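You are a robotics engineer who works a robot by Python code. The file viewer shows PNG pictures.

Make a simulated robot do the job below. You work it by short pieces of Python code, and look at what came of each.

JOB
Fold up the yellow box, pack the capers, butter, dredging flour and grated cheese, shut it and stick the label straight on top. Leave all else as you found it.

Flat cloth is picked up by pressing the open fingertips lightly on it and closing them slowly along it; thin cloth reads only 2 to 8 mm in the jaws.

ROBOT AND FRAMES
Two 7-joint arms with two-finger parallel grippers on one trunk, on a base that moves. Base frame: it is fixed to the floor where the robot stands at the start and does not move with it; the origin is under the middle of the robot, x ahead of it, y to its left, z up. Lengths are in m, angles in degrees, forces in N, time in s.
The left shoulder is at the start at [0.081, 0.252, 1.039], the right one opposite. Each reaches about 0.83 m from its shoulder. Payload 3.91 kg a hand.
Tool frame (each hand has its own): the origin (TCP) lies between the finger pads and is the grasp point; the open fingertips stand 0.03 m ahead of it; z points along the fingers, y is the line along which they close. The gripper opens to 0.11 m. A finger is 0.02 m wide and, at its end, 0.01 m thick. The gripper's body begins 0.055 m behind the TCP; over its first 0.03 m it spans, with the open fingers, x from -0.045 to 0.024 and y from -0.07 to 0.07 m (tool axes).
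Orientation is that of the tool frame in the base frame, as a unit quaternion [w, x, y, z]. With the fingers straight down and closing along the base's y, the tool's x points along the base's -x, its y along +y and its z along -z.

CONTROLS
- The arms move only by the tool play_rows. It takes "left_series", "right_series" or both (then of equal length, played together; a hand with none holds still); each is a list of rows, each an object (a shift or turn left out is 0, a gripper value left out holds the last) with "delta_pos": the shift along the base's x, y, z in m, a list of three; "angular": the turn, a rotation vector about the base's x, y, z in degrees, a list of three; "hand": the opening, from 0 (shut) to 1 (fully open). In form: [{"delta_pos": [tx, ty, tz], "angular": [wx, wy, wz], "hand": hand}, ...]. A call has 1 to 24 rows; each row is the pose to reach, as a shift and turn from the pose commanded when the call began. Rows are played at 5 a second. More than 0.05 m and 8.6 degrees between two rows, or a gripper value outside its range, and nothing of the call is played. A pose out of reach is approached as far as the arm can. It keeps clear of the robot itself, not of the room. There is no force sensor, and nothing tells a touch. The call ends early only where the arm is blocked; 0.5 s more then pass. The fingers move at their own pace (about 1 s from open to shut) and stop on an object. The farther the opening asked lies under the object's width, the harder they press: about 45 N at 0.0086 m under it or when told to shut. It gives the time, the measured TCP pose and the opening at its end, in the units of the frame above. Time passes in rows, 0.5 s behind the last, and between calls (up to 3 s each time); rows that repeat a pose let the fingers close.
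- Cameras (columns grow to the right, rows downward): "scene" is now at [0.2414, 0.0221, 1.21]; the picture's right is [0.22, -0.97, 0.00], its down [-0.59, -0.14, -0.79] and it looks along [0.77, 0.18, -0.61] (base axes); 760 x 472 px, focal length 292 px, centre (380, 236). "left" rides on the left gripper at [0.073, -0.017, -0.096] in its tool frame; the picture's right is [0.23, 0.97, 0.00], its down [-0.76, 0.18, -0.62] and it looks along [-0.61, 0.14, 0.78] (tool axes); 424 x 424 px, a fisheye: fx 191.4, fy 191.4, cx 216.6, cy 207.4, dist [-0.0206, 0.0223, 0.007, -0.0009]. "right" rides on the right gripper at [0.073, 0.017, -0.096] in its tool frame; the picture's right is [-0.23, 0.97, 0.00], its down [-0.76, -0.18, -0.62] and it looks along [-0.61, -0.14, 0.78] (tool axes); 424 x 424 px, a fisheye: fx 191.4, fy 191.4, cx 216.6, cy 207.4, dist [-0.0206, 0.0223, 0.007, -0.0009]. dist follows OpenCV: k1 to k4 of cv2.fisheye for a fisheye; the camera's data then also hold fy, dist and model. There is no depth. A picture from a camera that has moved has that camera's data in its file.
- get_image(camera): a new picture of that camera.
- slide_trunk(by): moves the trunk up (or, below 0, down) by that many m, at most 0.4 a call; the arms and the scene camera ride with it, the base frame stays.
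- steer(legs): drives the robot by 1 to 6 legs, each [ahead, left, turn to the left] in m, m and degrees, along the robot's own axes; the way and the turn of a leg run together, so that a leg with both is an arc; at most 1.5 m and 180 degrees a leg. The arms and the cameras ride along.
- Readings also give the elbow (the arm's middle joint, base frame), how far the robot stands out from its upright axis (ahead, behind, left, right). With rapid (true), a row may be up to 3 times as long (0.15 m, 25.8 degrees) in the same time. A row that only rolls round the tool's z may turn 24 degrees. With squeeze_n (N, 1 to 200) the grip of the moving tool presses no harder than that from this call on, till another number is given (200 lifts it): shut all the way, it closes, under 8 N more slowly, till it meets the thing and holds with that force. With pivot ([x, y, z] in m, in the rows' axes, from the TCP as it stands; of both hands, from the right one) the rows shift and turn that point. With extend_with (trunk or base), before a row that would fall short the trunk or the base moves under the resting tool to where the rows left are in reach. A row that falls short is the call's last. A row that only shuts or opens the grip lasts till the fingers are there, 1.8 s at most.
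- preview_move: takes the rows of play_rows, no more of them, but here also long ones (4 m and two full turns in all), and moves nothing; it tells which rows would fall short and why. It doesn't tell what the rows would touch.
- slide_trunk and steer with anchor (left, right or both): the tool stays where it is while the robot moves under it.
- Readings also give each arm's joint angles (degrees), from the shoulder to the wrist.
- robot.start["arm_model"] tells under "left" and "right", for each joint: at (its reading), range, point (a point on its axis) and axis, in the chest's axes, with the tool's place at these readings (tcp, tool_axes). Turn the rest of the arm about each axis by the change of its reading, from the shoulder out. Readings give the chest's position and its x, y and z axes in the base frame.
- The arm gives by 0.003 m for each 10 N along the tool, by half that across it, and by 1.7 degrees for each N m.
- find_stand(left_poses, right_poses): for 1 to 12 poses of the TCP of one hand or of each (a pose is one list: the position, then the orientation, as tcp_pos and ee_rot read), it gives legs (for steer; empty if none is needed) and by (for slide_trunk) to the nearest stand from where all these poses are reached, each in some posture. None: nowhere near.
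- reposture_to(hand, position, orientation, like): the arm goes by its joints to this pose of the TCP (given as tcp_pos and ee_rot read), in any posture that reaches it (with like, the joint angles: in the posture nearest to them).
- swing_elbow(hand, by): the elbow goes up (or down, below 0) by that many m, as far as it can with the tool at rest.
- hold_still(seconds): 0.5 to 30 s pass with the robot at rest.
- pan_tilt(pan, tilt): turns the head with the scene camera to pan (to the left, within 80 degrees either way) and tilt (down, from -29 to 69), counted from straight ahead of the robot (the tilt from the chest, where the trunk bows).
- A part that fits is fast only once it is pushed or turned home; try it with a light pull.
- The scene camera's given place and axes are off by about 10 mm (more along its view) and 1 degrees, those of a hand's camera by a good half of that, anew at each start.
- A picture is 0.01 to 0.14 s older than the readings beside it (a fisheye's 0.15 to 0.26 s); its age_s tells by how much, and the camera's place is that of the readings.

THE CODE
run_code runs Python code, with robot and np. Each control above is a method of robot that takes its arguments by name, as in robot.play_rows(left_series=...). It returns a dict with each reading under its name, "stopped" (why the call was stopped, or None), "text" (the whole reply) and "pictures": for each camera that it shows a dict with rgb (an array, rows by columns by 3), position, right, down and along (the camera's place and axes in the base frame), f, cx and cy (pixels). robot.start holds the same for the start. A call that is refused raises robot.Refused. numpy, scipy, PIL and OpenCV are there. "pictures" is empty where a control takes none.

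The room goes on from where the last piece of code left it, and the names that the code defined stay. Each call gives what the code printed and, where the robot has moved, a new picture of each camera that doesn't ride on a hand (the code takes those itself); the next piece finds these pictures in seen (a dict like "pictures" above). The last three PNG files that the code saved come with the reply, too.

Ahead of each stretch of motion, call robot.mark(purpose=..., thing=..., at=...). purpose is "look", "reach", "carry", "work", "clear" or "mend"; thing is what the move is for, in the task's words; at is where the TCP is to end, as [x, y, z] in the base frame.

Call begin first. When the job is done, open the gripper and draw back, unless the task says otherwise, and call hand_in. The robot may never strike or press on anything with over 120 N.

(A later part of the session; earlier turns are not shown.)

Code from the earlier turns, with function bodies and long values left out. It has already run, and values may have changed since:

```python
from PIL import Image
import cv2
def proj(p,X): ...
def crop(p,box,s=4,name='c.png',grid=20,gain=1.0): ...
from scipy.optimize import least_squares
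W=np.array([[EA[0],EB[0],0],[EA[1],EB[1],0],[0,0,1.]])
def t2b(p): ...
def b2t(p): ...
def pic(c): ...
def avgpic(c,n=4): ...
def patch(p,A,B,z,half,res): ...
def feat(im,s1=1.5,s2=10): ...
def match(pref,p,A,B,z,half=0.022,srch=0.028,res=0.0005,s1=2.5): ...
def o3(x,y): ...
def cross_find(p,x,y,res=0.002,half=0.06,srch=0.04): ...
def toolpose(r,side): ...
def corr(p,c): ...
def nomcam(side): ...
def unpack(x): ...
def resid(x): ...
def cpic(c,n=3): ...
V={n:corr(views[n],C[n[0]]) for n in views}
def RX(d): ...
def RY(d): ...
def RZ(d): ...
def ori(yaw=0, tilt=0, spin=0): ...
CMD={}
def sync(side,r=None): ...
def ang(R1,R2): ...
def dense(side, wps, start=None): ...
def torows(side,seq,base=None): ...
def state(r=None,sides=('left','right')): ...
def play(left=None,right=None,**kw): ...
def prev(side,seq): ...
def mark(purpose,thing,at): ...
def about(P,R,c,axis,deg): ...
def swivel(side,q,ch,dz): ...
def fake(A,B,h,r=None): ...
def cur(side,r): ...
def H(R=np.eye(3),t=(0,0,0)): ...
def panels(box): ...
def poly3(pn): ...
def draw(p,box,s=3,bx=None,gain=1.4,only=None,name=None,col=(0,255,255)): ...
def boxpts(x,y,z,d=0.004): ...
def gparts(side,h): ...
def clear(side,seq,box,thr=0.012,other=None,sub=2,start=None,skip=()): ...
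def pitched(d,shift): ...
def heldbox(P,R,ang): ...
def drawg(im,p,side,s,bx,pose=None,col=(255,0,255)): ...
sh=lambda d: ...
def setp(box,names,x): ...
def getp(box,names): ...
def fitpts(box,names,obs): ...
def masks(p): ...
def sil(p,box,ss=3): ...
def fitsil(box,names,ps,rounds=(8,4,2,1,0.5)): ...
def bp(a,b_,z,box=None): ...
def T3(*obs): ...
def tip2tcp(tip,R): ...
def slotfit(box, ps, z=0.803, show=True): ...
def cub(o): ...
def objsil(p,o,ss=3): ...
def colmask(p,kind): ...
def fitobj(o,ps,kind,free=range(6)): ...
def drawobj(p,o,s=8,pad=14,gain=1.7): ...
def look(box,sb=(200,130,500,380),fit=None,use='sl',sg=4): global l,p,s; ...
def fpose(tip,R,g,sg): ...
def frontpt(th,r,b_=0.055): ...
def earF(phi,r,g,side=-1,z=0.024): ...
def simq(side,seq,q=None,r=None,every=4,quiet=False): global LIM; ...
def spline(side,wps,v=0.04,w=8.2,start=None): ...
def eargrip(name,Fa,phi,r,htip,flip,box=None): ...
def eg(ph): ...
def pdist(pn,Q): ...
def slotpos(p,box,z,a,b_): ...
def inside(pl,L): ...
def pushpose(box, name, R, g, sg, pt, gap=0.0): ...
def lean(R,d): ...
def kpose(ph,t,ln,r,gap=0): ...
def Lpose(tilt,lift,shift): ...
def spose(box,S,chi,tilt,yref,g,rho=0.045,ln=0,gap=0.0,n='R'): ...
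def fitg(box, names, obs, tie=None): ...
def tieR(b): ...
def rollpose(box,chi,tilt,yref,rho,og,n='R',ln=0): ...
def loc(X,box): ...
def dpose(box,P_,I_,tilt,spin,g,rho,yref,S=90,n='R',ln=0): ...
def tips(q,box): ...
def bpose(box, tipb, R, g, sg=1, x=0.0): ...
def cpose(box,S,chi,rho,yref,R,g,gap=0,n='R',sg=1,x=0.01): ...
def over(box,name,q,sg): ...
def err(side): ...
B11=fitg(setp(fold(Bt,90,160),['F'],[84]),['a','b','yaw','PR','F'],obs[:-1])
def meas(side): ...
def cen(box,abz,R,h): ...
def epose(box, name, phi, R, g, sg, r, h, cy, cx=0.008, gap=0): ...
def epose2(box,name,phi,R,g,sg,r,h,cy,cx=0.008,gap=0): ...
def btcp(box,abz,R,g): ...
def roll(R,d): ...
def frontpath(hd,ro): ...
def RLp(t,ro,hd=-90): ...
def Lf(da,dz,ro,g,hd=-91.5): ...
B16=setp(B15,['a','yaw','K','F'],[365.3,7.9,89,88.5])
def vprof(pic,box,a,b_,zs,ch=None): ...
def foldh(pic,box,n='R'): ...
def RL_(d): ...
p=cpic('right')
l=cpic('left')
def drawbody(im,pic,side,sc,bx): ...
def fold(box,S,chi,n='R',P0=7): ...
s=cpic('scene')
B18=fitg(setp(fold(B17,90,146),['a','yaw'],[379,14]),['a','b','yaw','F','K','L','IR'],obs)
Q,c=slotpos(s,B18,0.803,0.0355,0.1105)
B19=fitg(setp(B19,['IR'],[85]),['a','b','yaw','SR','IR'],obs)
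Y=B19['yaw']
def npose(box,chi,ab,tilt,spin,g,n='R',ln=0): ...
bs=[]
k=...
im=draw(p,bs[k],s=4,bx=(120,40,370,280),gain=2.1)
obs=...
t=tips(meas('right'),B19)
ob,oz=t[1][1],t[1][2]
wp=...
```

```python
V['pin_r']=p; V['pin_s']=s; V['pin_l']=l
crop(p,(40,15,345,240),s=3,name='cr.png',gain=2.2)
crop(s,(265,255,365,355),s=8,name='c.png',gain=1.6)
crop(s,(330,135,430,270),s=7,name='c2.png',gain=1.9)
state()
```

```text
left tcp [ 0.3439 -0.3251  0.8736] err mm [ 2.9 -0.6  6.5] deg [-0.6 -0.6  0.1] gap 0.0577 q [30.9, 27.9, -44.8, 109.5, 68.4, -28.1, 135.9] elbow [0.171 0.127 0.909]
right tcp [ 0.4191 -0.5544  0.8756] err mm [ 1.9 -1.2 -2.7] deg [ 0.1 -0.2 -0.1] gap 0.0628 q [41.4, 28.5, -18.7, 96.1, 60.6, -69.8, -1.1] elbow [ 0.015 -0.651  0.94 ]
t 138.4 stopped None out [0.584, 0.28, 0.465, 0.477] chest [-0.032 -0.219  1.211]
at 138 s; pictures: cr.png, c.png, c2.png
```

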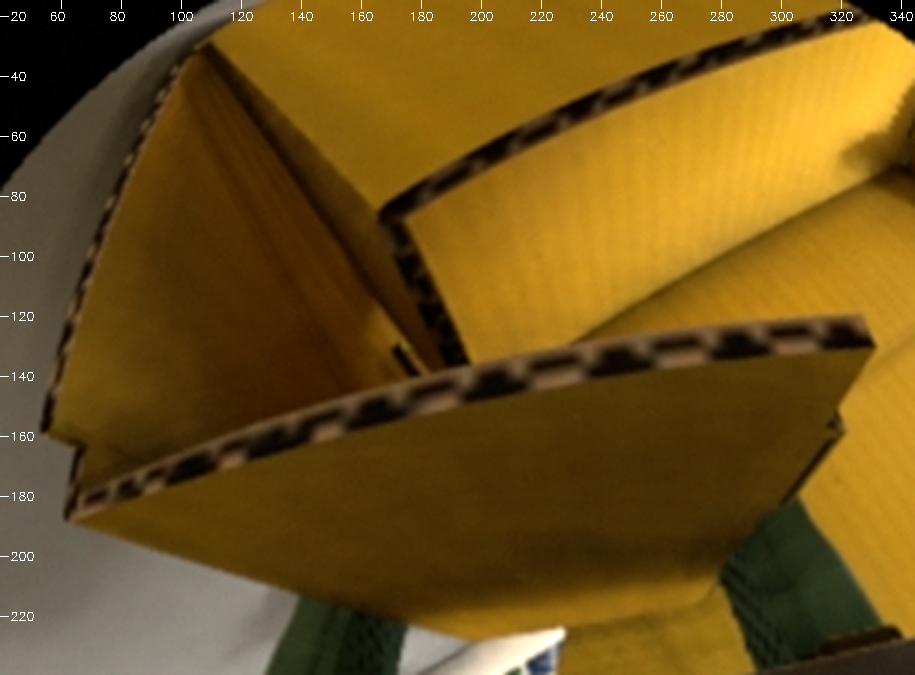

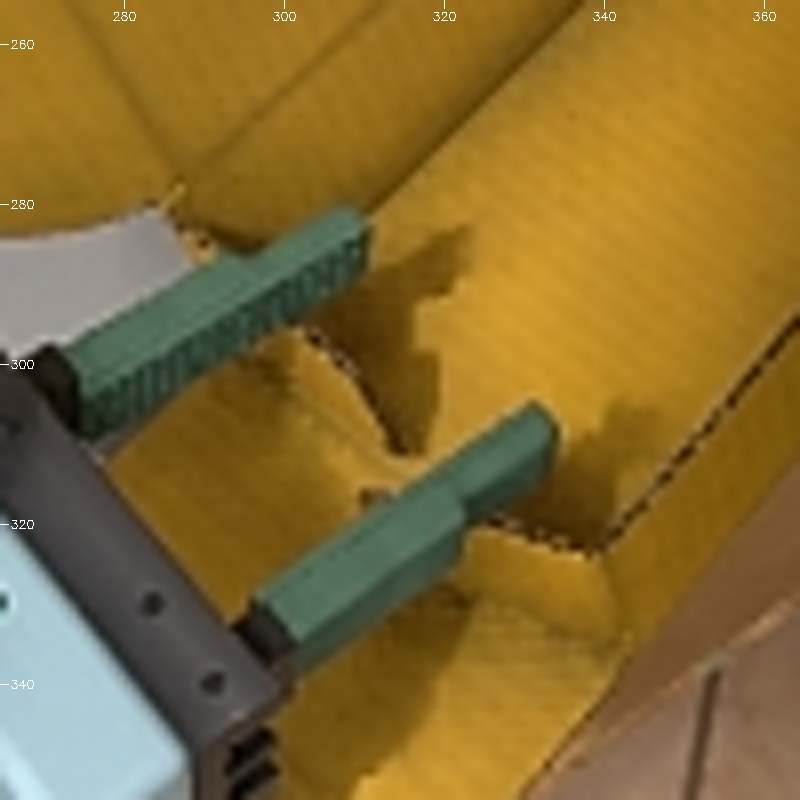

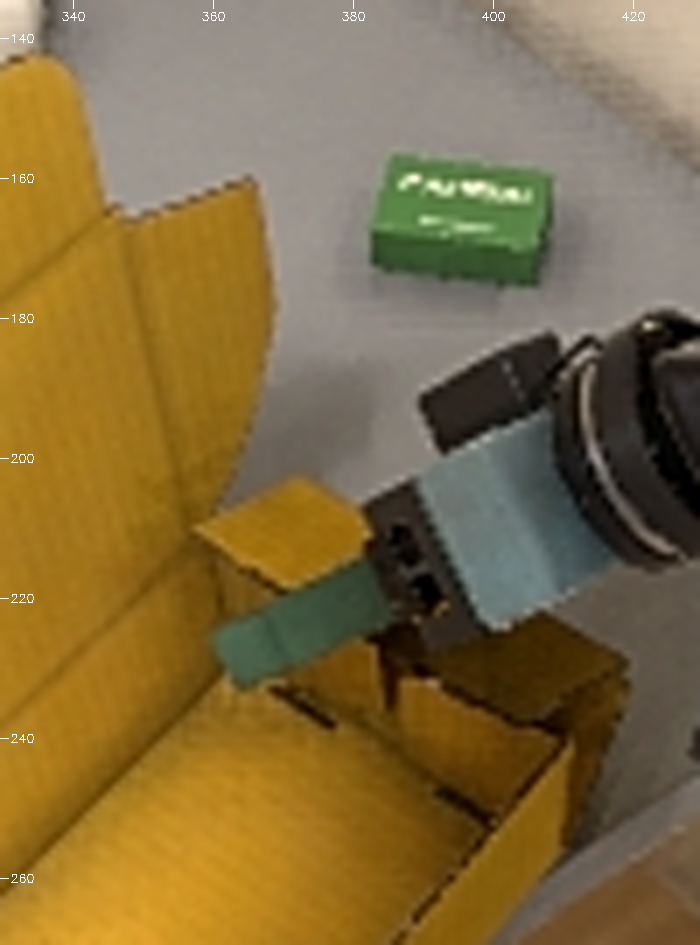

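```python
obs=[(s,'F',(0.065,-0.113,0),(339,323.3)),(s,'F',(0,-0.113,0),(343,335)),(s,'K',(0.065,0.113,0),(284,280.5)),(s,'L',(0.131,-0.105,0),(346.5,165)),(s,'DR',(0.057,0.106,0),(365.5,160)),
(s,'base',(0.0355,-0.1105,0.0015),(372.8,235.6)),(s,'F',(0,0.113,0),(410,255.5)),(s,'F',(0.065,0.113,0),(411,240)),(s,'IR',(0,0.063,0),(372.7,202.7)),(s,'IR',(0.064,0.063,0),(357.3,210)),(s,'IR',(0,-0.063,0),(418.7,229)),(s,'SR',(0.066,-0.068,0),(419.3,232)),(s,'IR',(0.064,-0.063,0),(406,237.7)),
(s,'KL',(0.063,-0.048,0),(315,310.7))]
B21=fitg(setp(B19,['b','SR','PR','IR','K','KL'],[-445,65,15,95,84,90]),['a','b','yaw','F','K','SR','IR','KL','pitch','roll'],obs)
B21=fitg(setp(B19,['b','SR','PR','IR','K','KL'],[-445,65,15,95,84,90]),['a','b','yaw','F','K','SR','IR','KL'],obs)
print(tips(meas('right'),B21),tips(meas('left'),B21))
# the fold's end in the right camera, each point put on the plane of its edge
def onplane(pic,uv,box,a):
    f=lambda x: proj(pic,t2b(box['c']+RZ(box['yaw'])@np.array([a,x[0],x[1]])))[0]-np.array(uv)
    return np.round(least_squares(f,[-0.12,0.05],x_scale=0.01).x*1e3,1)
for a0 in (-0.068,-0.064):
    print(a0,'base',onplane(p,(105,32),B21,a0),'outer top',onplane(p,(55.5,158),B21,a0),'spine foot',onplane(p,(65.5,163),B21,a0+0.004),'apex',onplane(p,(64,184),B21,a0+0.004),'inner end',onplane(p,(329,125),B21,a0+0.004),'front top',onplane(p,(168,86),B21,a0))
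draw(p,B21,s=2,name='cr.png',gain=1.7)
```

```text
{'a': 372.8, 'b': -445.3, 'yaw': 15.0, 'F': 92.2, 'K': 84.0, 'SR': 60.3, 'IR': 78.4, 'KL': 88.1, 'pitch': -0.2, 'roll': -0.9} res [ 0.2  0.6  1.2  1.6  0.5  0.5  0.1 -0.6  1.1 -0.1 -0.  -0.1 -0.7  1.3 -0.5 -0.4  0.4  0.3 -0.8 -0.4  0.2 -0.7  0.8 -0.2 -1.1 -0.1 -6.3 -7.8]
{'a': 372.6, 'b': -444.7, 'yaw': 15.3, 'F': 91.8, 'K': 83.9, 'SR': 59.3, 'IR': 79.9, 'KL': 88.3} res [ 0.6  0.   1.2  1.5  0.4  0.1  0.2 -0.7  0.9  0.3 -0.4  0.5 -1.1  1.6 -0.5 -0.3  0.4  0.7 -0.5 -0.1  0.1 -0.7  0.7 -0.2 -0.9 -0.3 -6.3 -8.4]
[array([ 36., -80.,  66.]), array([  35., -138.,   40.])] [array([-28.,  98.,  63.]), array([29., 90., 66.])]
-0.068 base [-116.2   12.8] outer top [-143.7   64.2] spine foot [-144.3   63.6] apex [-146.3   69.3] inner end [-93.   95.4] front top [-112.4   72.4]
-0.064 base [-116.3   -2.5] outer top [-148.4   57.7] spine foot [-148.5   57.8] apex [-150.8   64.4] inner end [-89.7  94.3] front top [-111.8   67.2]
at 138 s; pictures: cr.png
```

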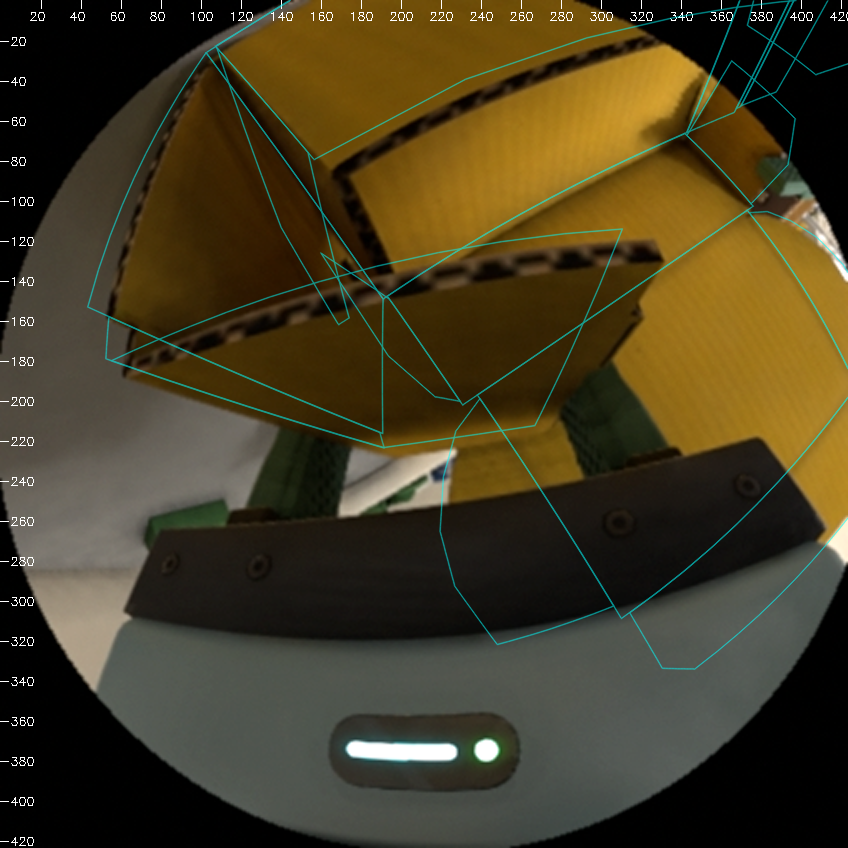

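```python
Y=B21['yaw']
def Ro(b_,z,ln,g,a=33): return bpose(B21,(a,b_,z),lean(ori(Y,40,0),ln),g,sg=-1)
Pm,Rm,_=CMD['right']
w1=[(Pm,Rm,0.085/0.11)]
w2=[Ro(-149,37,27,.10,35),Ro(-148,39,30,.11,34),Ro(-138,44,30,.11,33),Ro(-127,49,30,.11),Ro(-118.5,51,30,.11)]
for q in w1+w2: print(np.round(q[0],3),tips(q,B21))
simq('right',w2,every=2)
PL_,RL0,hL=CMD['left']; Lq=(PL_+RL0[:,1]*0.0028+np.array([0,0,-0.001]),roll(RL0,-2.2),hL-0.0056/0.11); print(tips(CMD['left'],B21),tips(Lq,B21))
mark('mend','yellow box: right side wall upright, inner finger above the inner wall',w2[-1][0])
r=play(right=w1)
if r['right_finger_gap']>0.078: r=play(right=w2,left=[Lq]*len(w2))
B22=setp(B21,['SR','PR','IR','K'],[90,20,82,88])
look(B22,sb=(320,160,470,300),sg=7)
```

```text
[ 0.417 -0.553  0.878] [array([ 35., -69.,  73.]), array([  33., -146.,   38.])]
[ 0.418 -0.551  0.882] [array([ 35., -60.,  82.]), array([  35., -149.,   37.])]
[ 0.416 -0.549  0.888] [array([ 34., -53.,  94.]), array([  34., -148.,   39.])]
[ 0.413 -0.539  0.893] [array([ 33., -43.,  99.]), array([  33., -138.,   44.])]
[ 0.41  -0.529  0.898] [array([ 33., -32., 104.]), array([  33., -127.,   49.])]
[ 0.408 -0.521  0.9  ] [array([ 33., -23., 106.]), array([  33., -118.,   51.])]
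1 [ 0.416 -0.549  0.888] [ 42.  28. -17.  94.  67. -72.  -1.] elbow [ 0.02 -0.65  0.94] wrist [ 0.32 -0.65  1.01] 
3 [ 0.41  -0.529  0.898] [ 42.  27. -18.  99.  64. -73.   3.] elbow [ 0.02 -0.64  0.94] wrist [ 0.31 -0.63  1.02] 
4 [ 0.408 -0.521  0.9  ] [ 41.  27. -18. 100.  64. -73.   4.] elbow [ 0.01 -0.64  0.94] wrist [ 0.31 -0.62  1.03] 
elbow most right -0.649
[array([-31., 100.,  57.]), array([26., 91., 59.])] [array([-31., 100.,  57.]), array([20., 93., 57.])]
right tcp [ 0.4169 -0.5526  0.877 ] err mm [-0.3  0.6 -1.3] deg [ 0.2 -0.2 -0. ] gap 0.0849 q [41.4, 28.5, -18.7, 96.3, 60.5, -69.8, -1.0] elbow [ 0.015 -0.651  0.94 ]
t 139.2 stopped None out [0.589, 0.28, 0.465, 0.477] chest [-0.032 -0.219  1.211]
left tcp [ 0.3407 -0.3252  0.8722] err mm [ 2.4 -0.4  6.2] deg [-0.6 -0.6  0.1] gap 0.0512 q [30.1, 27.6, -44.3, 109.7, 68.3, -28.3, 137.5] elbow [0.167 0.126 0.908]
right tcp [ 0.4078 -0.5221  0.8989] err mm [ 0.2 -1.5 -1. ] deg [-0.7 -0.1 -0.4] gap 0.1098 q [41.3, 27.3, -18.7, 100.5, 62.8, -72.5, 4.3] elbow [ 0.014 -0.645  0.935]
t 140.7 stopped None out [0.576, 0.28, 0.463, 0.47] chest [-0.032 -0.219  1.211]
at 141 s; pictures: scene, c.png, cl.png, cr.png
```

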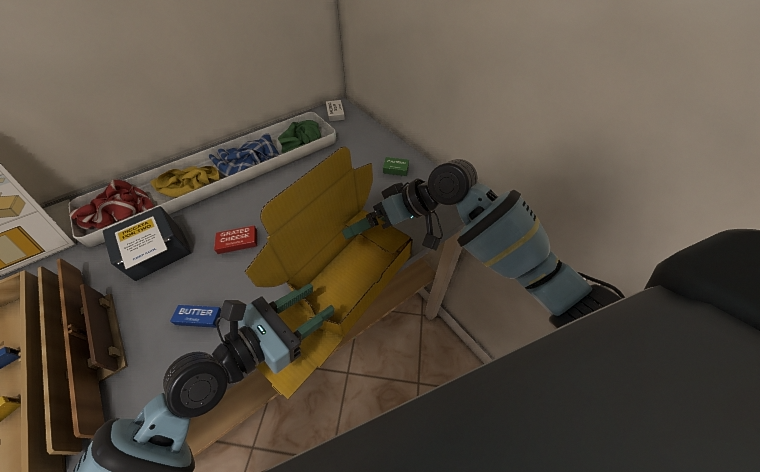

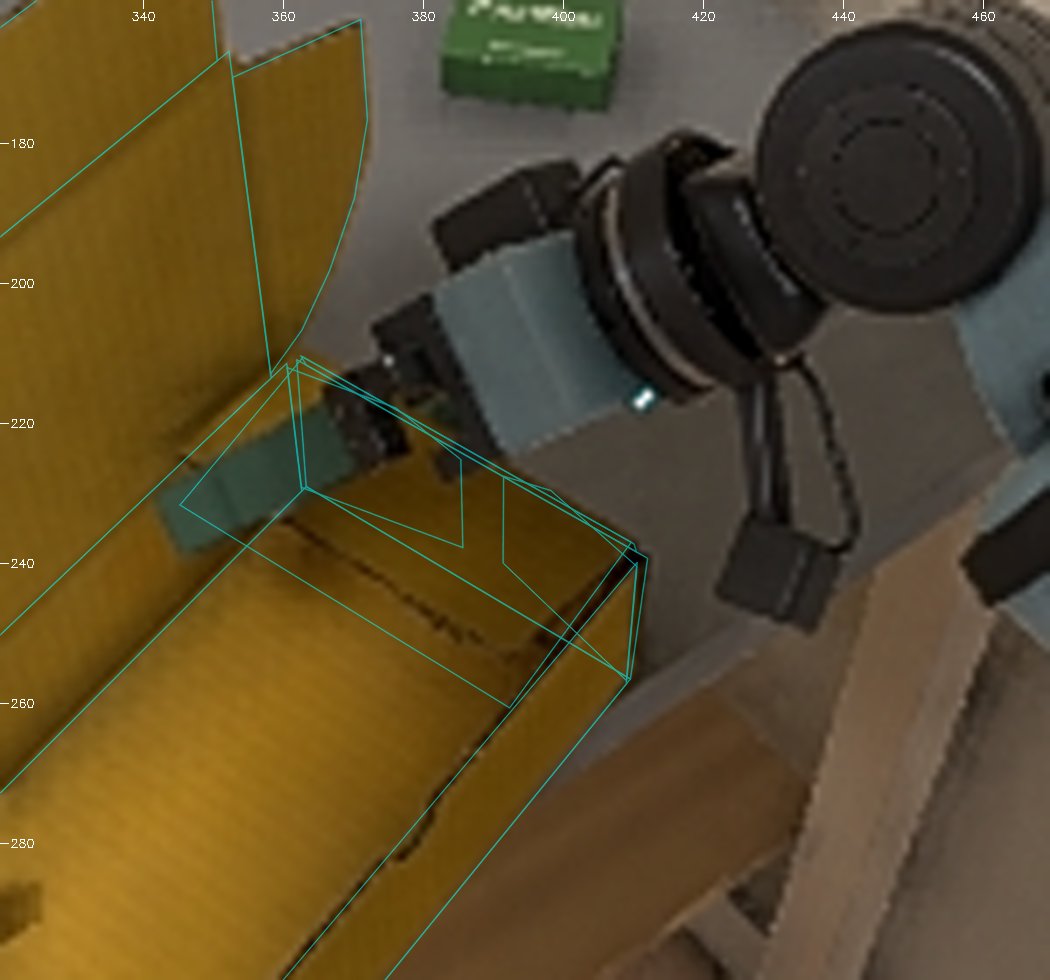

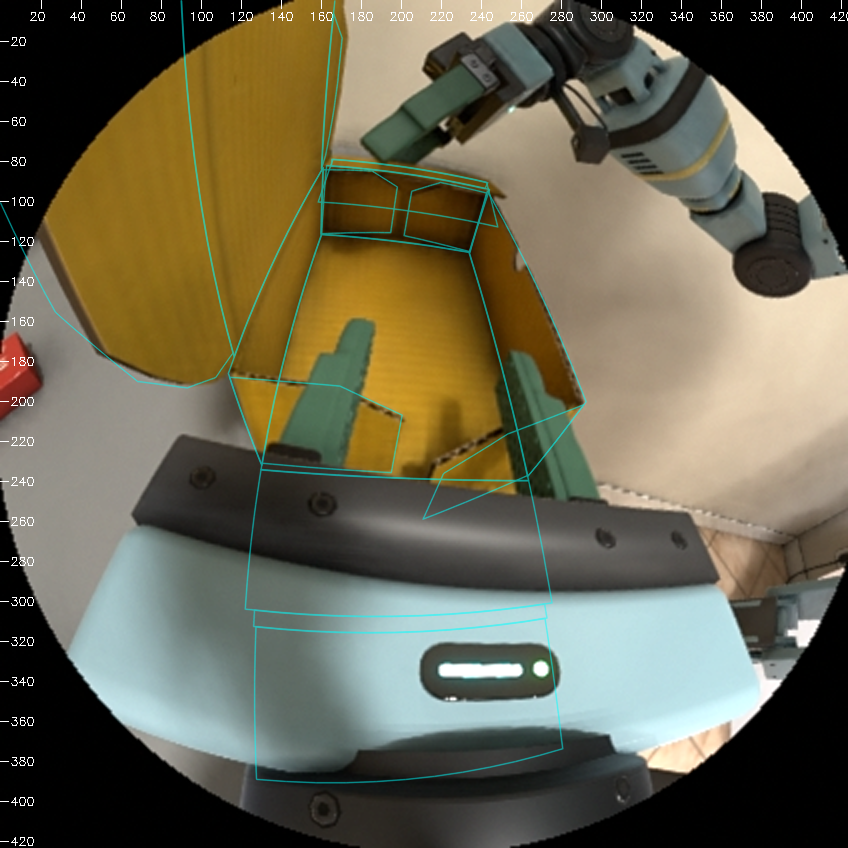

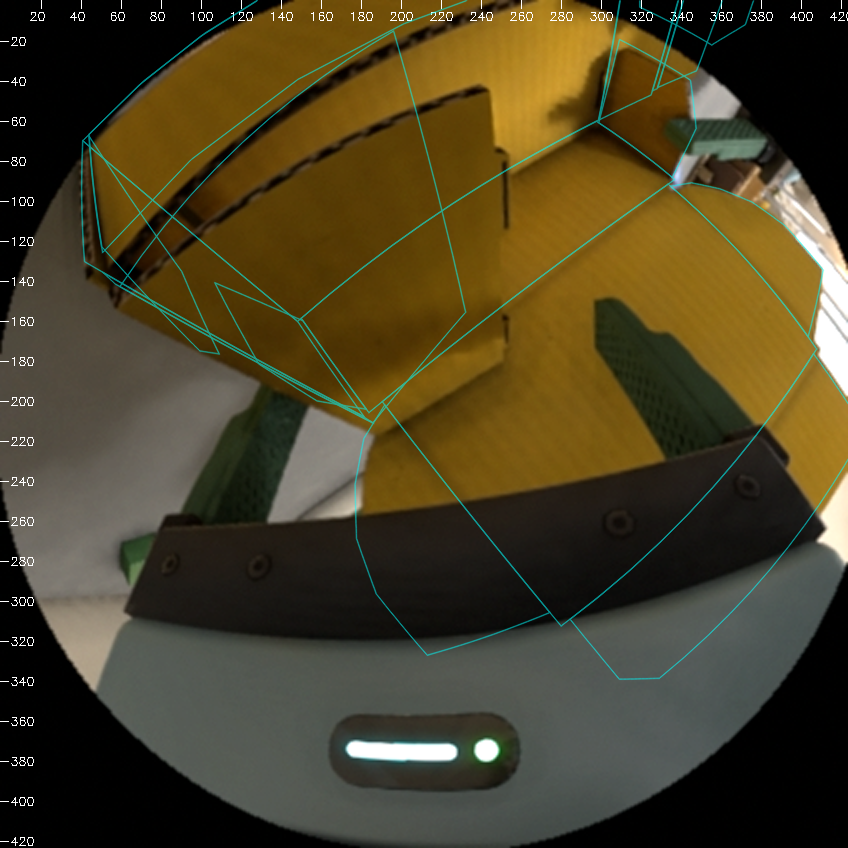

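```python
w1=[Ro(-118.5,51,34,.097),Ro(-118.5,51,35,.082),Ro(-118.5,51,35,.066),Ro(-118.5,51,34,.052)]
w2=[];bs=[]
for chi,ln,g in [(100,27,.049),(112,21,.047),(124,15,.045),(136,10,.041),(148,6,.035),(159,3,.027),(168,1,.019)]:
    q,b=npose(B22,chi,(33,-118),40,0,g,ln=ln); w2.append(q); bs.append(b)
for q in w1+w2: print(tips(q,B22),'palm edge',np.round(loc(q[0]+q[1]@np.array([.024,0,-.055]),B22)*1e3))
mark('work','yellow box: roll the right inner wall',w2[-1][0])
r=play(right=w1); k=0
if r['right_finger_gap']<0.056:
    r=play(right=w2[:4]); k=3
    if np.linalg.norm(err('right'))<3.5 and r['right_finger_gap']<0.045: r=play(right=w2[4:]); k=6
state()
look(bs[k],sb=(320,160,470,300),sg=7)
im=draw(p,bs[k],s=4,bx=(120,40,370,280),gain=2.1); Image.fromarray(im).save('cr.png')
```

```text
[array([ 33., -38., 105.]), array([  33., -118.,   51.])] palm edge [ -40. -106.  119.]
[array([ 33., -51.,  98.]), array([  33., -118.,   51.])] palm edge [ -40. -113.  115.]
[array([ 33., -64.,  89.]), array([  33., -118.,   51.])] palm edge [ -40. -120.  111.]
[array([ 33., -75.,  80.]), array([  33., -118.,   51.])] palm edge [ -40. -125.  107.]
[array([ 33., -74.,  72.]), array([  33., -118.,   49.])] palm edge [ -40. -119.  105.]
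[array([ 33., -74.,  62.]), array([  33., -118.,   46.])] palm edge [ -40. -114.  100.]
[array([ 33., -75.,  53.]), array([  33., -118.,   41.])] palm edge [ -40. -109.   95.]
[array([ 33., -78.,  43.]), array([  33., -118.,   36.])] palm edge [ -40. -106.   88.]
[array([ 33., -83.,  34.]), array([  33., -118.,   30.])] palm edge [ -40. -106.   81.]
[array([ 33., -91.,  28.]), array([  33., -118.,   27.])] palm edge [ -40. -107.   77.]
[array([ 33., -99.,  29.]), array([  33., -118.,   28.])] palm edge [ -40. -109.   78.]
right tcp [ 0.4154 -0.5471  0.8843] err mm [ 0.6 -0.1 -1.8] deg [-0.4 -0.1  0.2] gap 0.0499 q [42.3, 27.3, -16.4, 92.6, 69.7, -72.3, -2.2] elbow [ 0.023 -0.647  0.937]
t 141.9 stopped None out [0.575, 0.28, 0.463, 0.47] chest [-0.032 -0.219  1.211]
right tcp [ 0.4134 -0.5388  0.8624] err mm [ 0.6  0.6 -1.1] deg [-0.2 -0.1  0.2] gap 0.0407 q [40.2, 29.0, -24.8, 102.0, 45.7, -67.7, 1.0] elbow [ 0.007 -0.646  0.937]
t 143.2 stopped None out [0.575, 0.28, 0.463, 0.479] chest [-0.032 -0.219  1.211]
right tcp [ 0.4139 -0.5437  0.8528] err mm [-0.8  2.5 -0.2] deg [0.6 0.  0.3] gap 0.0198 q [39.6, 29.3, -27.5, 103.0, 37.3, -66.2, 0.8] elbow [ 0.003 -0.647  0.932]
t 144.0 stopped None out [0.573, 0.28, 0.463, 0.48] chest [-0.032 -0.219  1.211]
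left tcp [ 0.339  -0.326   0.8714] err mm [ 0.8 -1.2  5.4] deg [-0.6  0.1  0. ] gap 0.0511 q [30.1, 27.4, -44.3, 109.6, 68.4, -28.5, 138.0] elbow [0.167 0.126 0.909]
right tcp [ 0.4139 -0.5437  0.8528] err mm [-0.8  2.5 -0.2] deg [0.6 0.  0.3] gap 0.0198 q [39.6, 29.3, -27.5, 103.0, 37.3, -66.2, 0.8] elbow [ 0.003 -0.647  0.932]
t 144.0 stopped None out [0.573, 0.28, 0.463, 0.48] chest [-0.032 -0.219  1.211]
at 144 s; pictures: scene, c.png, cl.png, cr.png
```

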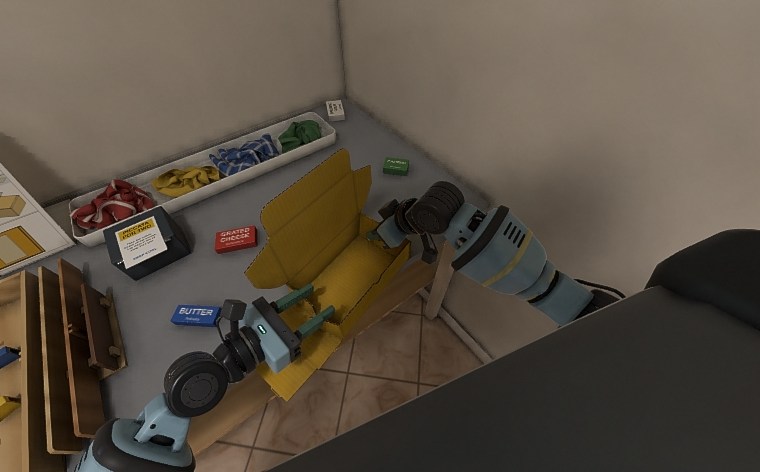

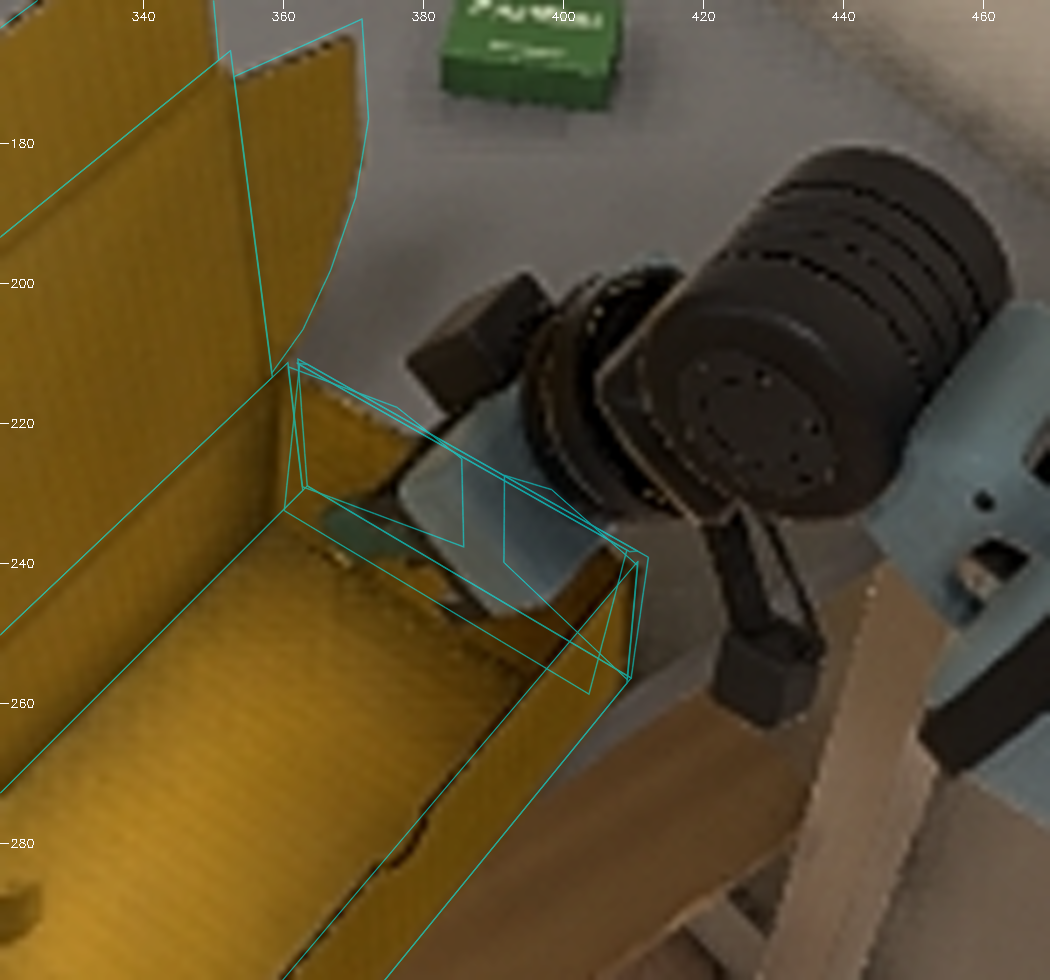

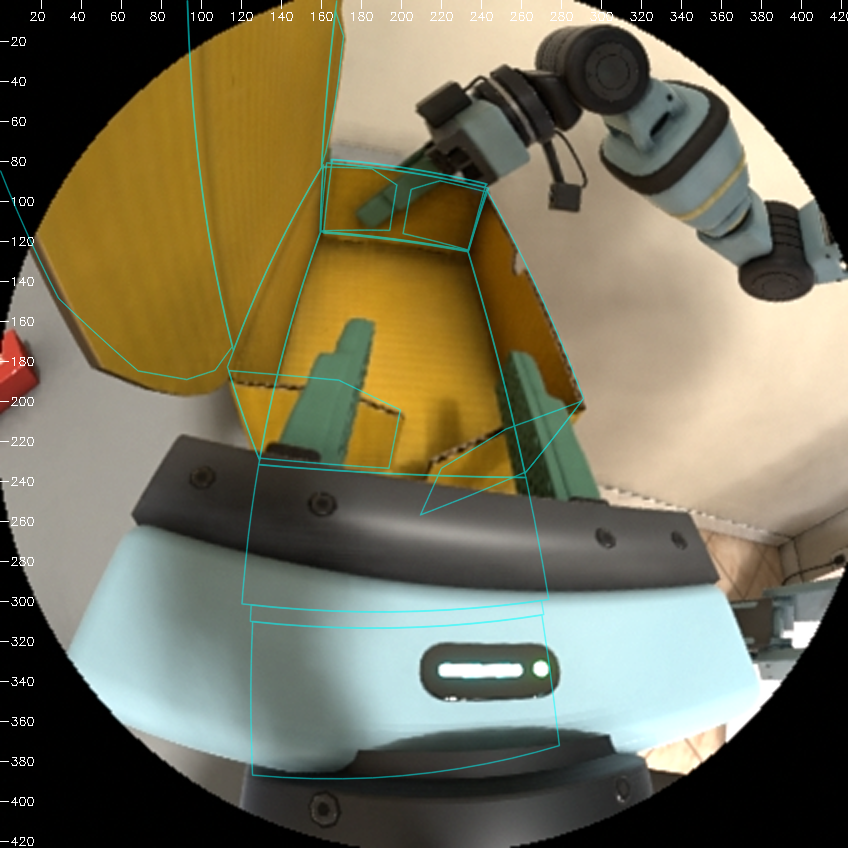

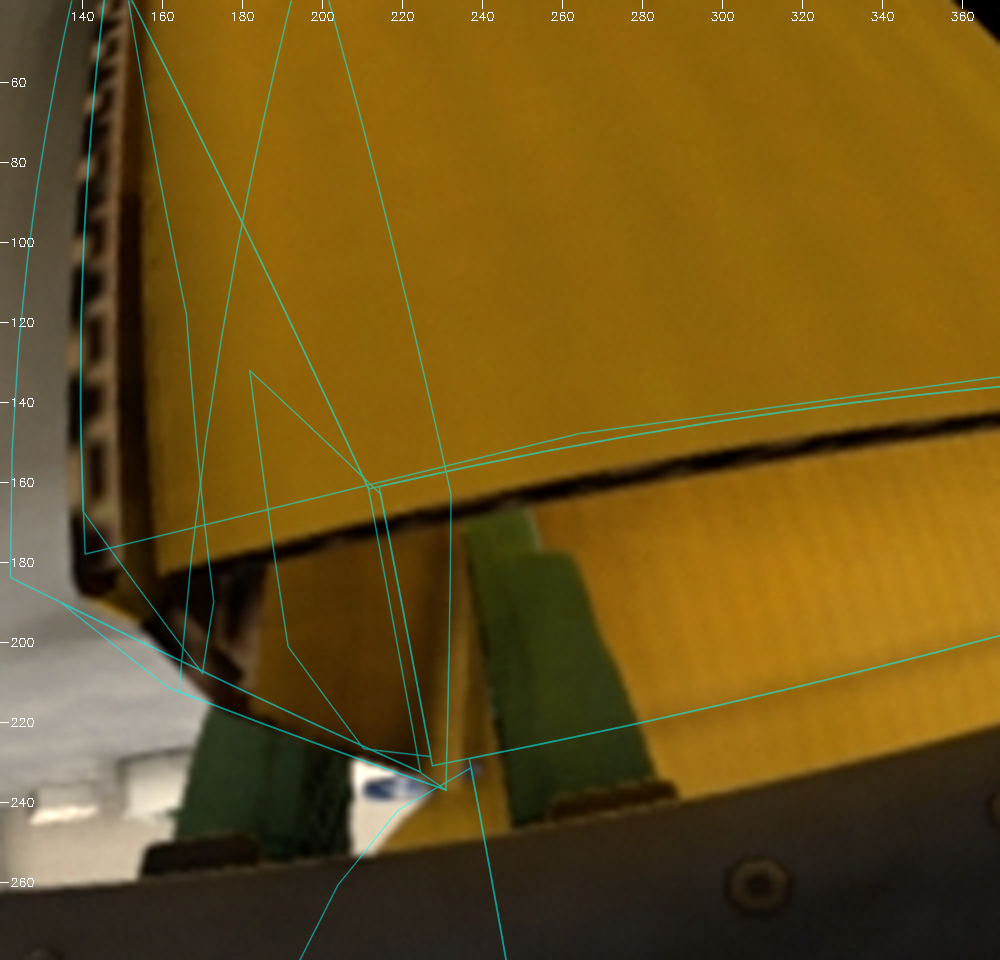

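```python
B22=setp(B22,['a','b'],[B22['c'][0]*1e3-0.85,B22['c'][1]*1e3+3.1]); print(tips(meas('right'),B22))
Rq=ori(Y,40,0)
wp=[cen(B22,(33,b_,z),Rq,g/0.11) for b_,z,g in [(-110.5,26,.014),(-112,24.5,.008),(-112.3,23,0),(-112.3,21,0),(-112.3,18,0),(-112.3,15,0),(-112.3,12,0),(-112.3,9,0)]]
mark('work','yellow box: press the right inner wall down',wp[-1][0])
r=play(right=wp,squeeze_n=9); state()
q=meas('right'); print(tips(q,B22),'palm edge',np.round(loc(q[0]+q[1]@np.array([.024,0,-.055]),B22)*1e3,1))
s=cpic('scene'); p=cpic('right'); l=cpic('left'); print(foldh(l,B22))
crop(s,(345,195,435,285),s=10,name='c.png',gain=2.2)
crop(p,(120,120,300,270),s=6,name='cr.png',gain=2.8)
crop(l,(150,50,290,145),s=7,name='cl.png',gain=2.0)
```

```text
[array([ 33., -99.,  29.]), array([  33., -119.,   28.])]
right tcp [ 0.4156 -0.5477  0.8438] err mm [ 0.9 -1.4 10.3] deg [ 0.1 -0.9 -0. ] gap 0.0096 q [38.9, 29.1, -27.9, 102.0, 35.3, -63.9, 0.3] elbow [ 0.001 -0.644  0.932]
t 146.0 stopped None out [0.573, 0.28, 0.463, 0.479] chest [-0.035 -0.218  1.21 ]
left tcp [ 0.3388 -0.3258  0.8714] err mm [ 0.6 -1.   5.4] deg [-0.5  0.1  0.4] gap 0.0515 q [30.1, 27.4, -44.3, 109.4, 68.4, -28.4, 137.9] elbow [0.167 0.126 0.909]
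right tcp [ 0.4156 -0.5477  0.8438] err mm [ 0.9 -1.4 10.3] deg [ 0.1 -0.9 -0. ] gap 0.0096 q [38.9, 29.1, -27.9, 102.0, 35.3, -63.9, 0.3] elbow [ 0.001 -0.644  0.932]
t 146.0 stopped None out [0.573, 0.28, 0.463, 0.479] chest [-0.035 -0.218  1.21 ]
[array([  34., -109.,   20.]), array([  34., -119.,   20.])] palm edge [ -39.9 -113.8   68.2]
[(np.float64(1.2), 29, np.float64(68.2)), (np.float64(3.0), 38, np.float64(71.0))]
at 147 s; pictures: scene, c.png, cr.png, cl.png
```

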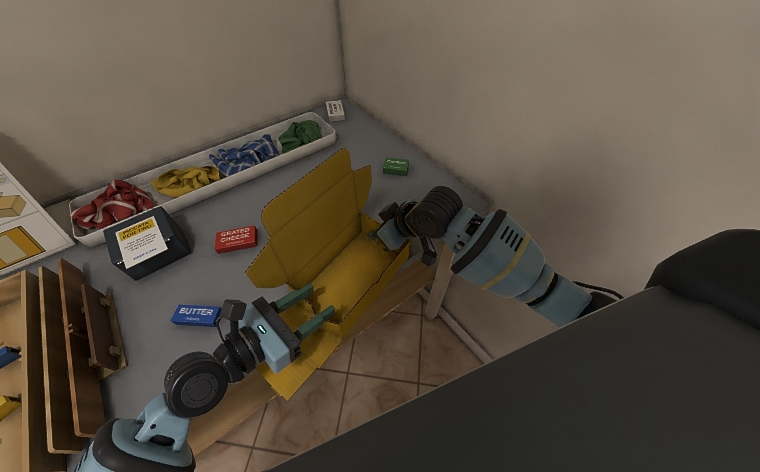

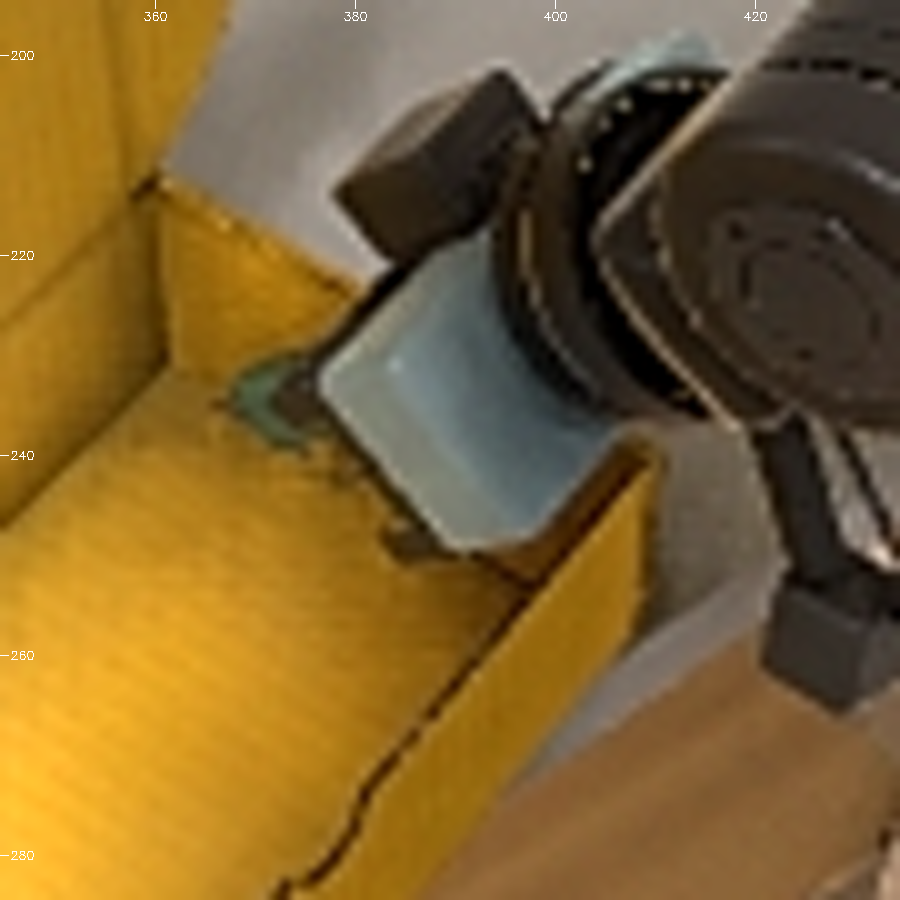

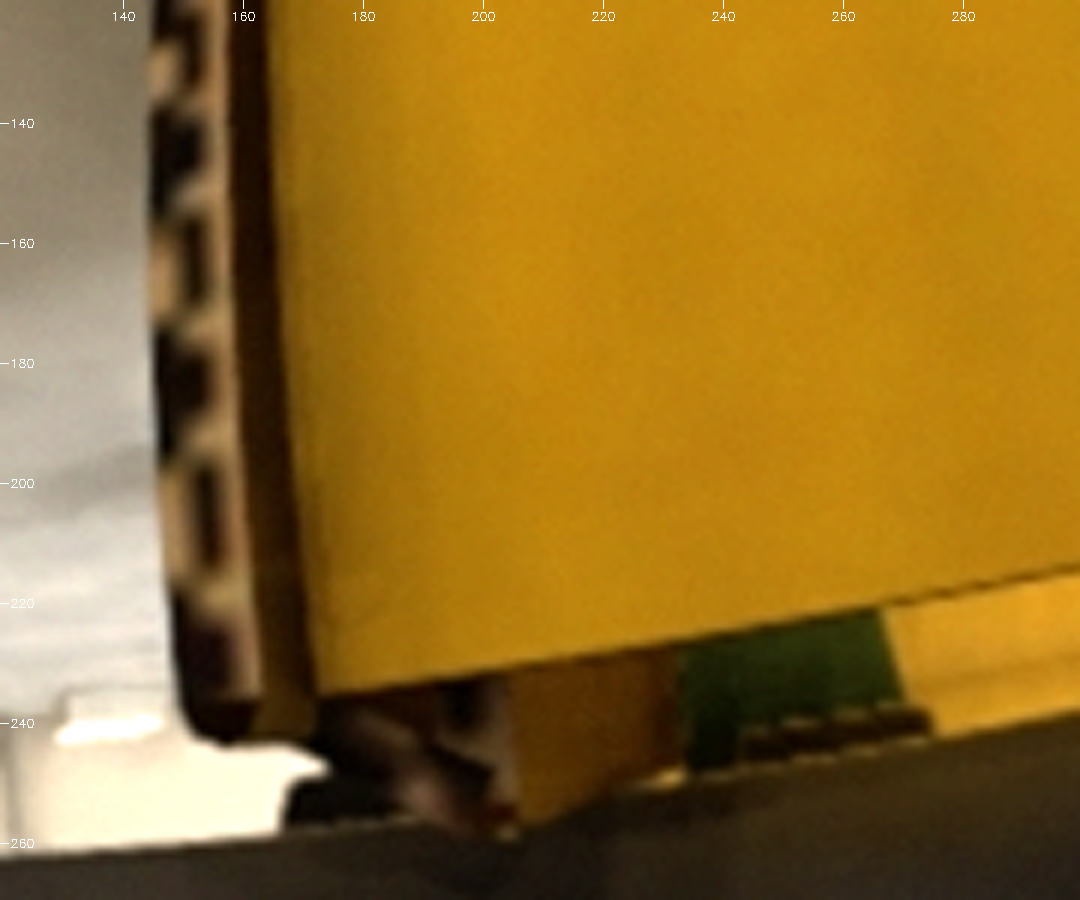

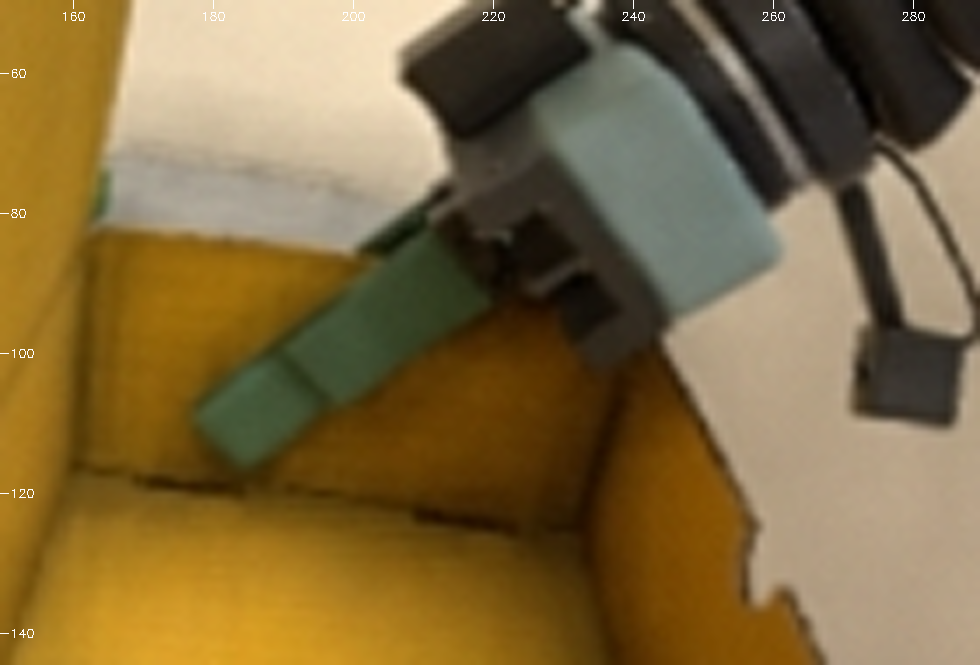

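```python
V['p4_r']=p; V['p4_l']=l; V['p4_s']=s
crop(p,(135,205,245,275),s=10,name='cr.png',gain=4.0,grid=10)
print('cam',np.round(loc(b2t(p['position']),B22)*1e3,1))
for a0 in (-0.068,-0.066,-0.064):
    print(a0,'outer L/R at y=200',onplane(p,(146,200),B22,a0),onplane(p,(161,200),B22,a0),'outer top',onplane(p,(155,243),B22,a0),'front top',onplane(p,(173,235.5),B22,a0-0.0015),'inner L/R',onplane(p,(191,236),B22,a0+.004),onplane(p,(205,236),B22,a0+.004),'apex',onplane(p,(200,259),B22,a0+0.004))
```

```text
cam [ -93.3 -102.6   68.2]
-0.068 outer L/R at y=200 [-116.9   59.9] [-114.3   60.4] outer top [-116.    66.6] front top [-112.3   66. ] inner L/R [-111.5   66. ] [-109.2   66.4] apex [-110.5   69.9]
-0.066 outer L/R at y=200 [-118.    59.3] [-115.2   59.8] outer top [-117.    66.5] front top [-113.1   65.9] inner L/R [-112.1   65.9] [-109.7   66.2] apex [-111.1   70. ]
-0.064 outer L/R at y=200 [-119.2   58.6] [-116.2   59.2] outer top [-118.1   66.4] front top [-114.    65.7] inner L/R [-112.7   65.7] [-110.1   66.1] apex [-111.6   70.1]
at 147 s; pictures: cr.png
```

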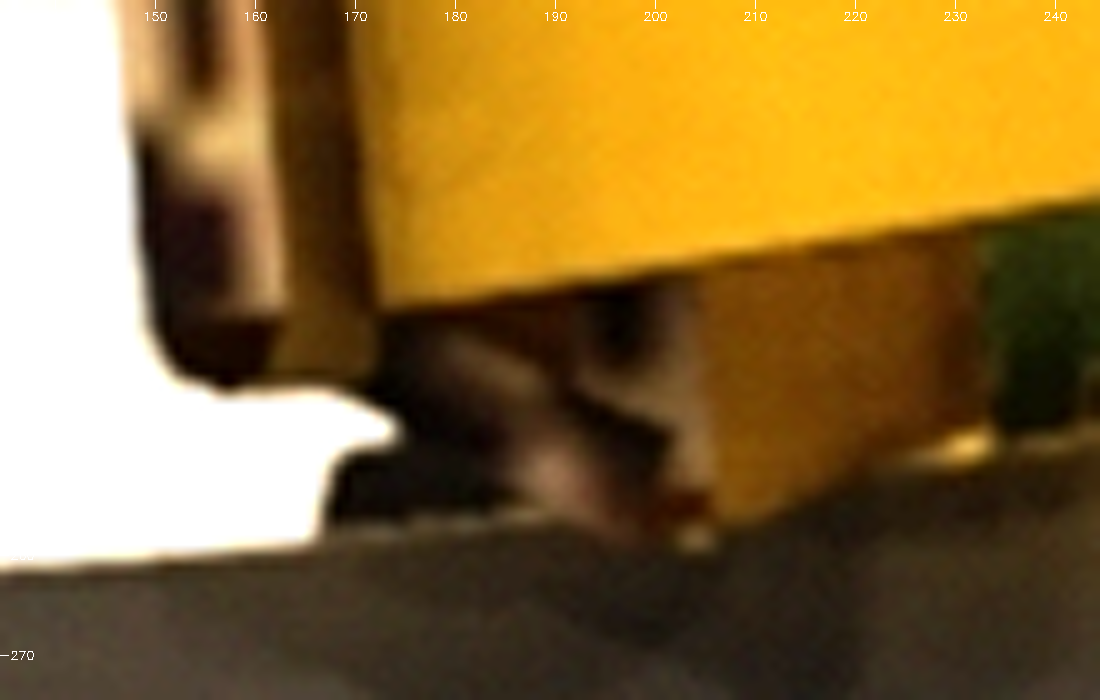

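```python
def strip(pic,box,b_=-0.110,zr=(-0.01,0.022),res=0.00015,gain=2.6):
    aa=np.arange(0.072,-0.072,-res); zz=np.arange(zr[1],zr[0],-res); A_,Z_=np.meshgrid(aa,zz)
    Q=np.stack([A_.ravel(),np.full(A_.size,b_),Z_.ravel()],1)@RZ(box['yaw']).T+box['c']; uv=proj(pic,Q@W.T).astype(np.float32)
    im=cv2.remap(pic['rgb'],uv[:,0].reshape(A_.shape),uv[:,1].reshape(A_.shape),cv2.INTER_CUBIC); im=np.clip(im*gain,0,255).astype(np.uint8)
    for z in (0,0.005,0.01): cv2.line(im,(0,int((zr[1]-z)/res)),(14,int((zr[1]-z)/res)),(255,255,255),1)
    return im
def avgpic(cam,n=6):
    ps=[cpic(cam) for i in range(n)]; q=dict(ps[0]); q['rgb']=np.mean([x['rgb'].astype(float) for x in ps],0).round().astype(np.uint8); return q
la=avgpic('left',3); sa=avgpic('scene',3)
Image.fromarray(np.vstack([strip(V['pin_l'],B21),strip(la,B22),strip(V['p3_l'],B16),strip(V['p2_l'],B16)])).save('cl.png')
Image.fromarray(np.vstack([strip(V['pin_s'],B21),strip(sa,B22),strip(V['p3_s'],B16),strip(V['sq_s'],B11)])).save('c.png')
```

```text
Traceback (most recent call last):
  File "code17", line 2, in cpic
    def cpic(c,n=3): return corr(avgpic(c,n),CAL[c])
                                 ~~~~~~^^^^^
  File "code133", line 8, in avgpic
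    ps=[cpic(cam) for i in range(n)]; q=dict(ps[0]); q['rgb']=np.mean([x['rgb'].astype(float) for x in ps],0).round().astype(np.uint8); return q
        ~~~~^^^^^
  File "code17", line 2, in cpic
    def cpic(c,n=3): return corr(avgpic(c,n),CAL[c])
                                 ~~~~~~^^^^^
  File "code133", line 8, in avgpic
    ps=[cpic(cam) for i in range(n)]; q=dict(ps[0]); q['rgb']=np.mean([x['rgb'].astype(float) for x in ps],0).round().astype(np.uint8); return q
        ~~~~^^^^^
RecursionError: maximum recursion depth exceeded
at 147 s; pictures: none, as the robot has not moved
```

```python
def avgpic(c,n=4):
    ps=[pic(c) for _ in range(n)]; p=dict(ps[-1]); p['rgb']=np.mean([q['rgb'].astype(float) for q in ps],0).round().astype(np.uint8); return p
print(callable(pic))
la=V['p4_l']; sa=V['p4_s']
Image.fromarray(np.vstack([strip(V['pin_l'],B21),strip(la,B22),strip(V['p3_l'],B16),strip(V['p2_l'],B16)])).save('cl.png')
Image.fromarray(np.vstack([strip(V['pin_s'],B21),strip(sa,B22),strip(V['p3_s'],B16),strip(V['sq_s'],B11)])).save('c.png')
```

```text
True
at 147 s; pictures: cl.png, c.png
```

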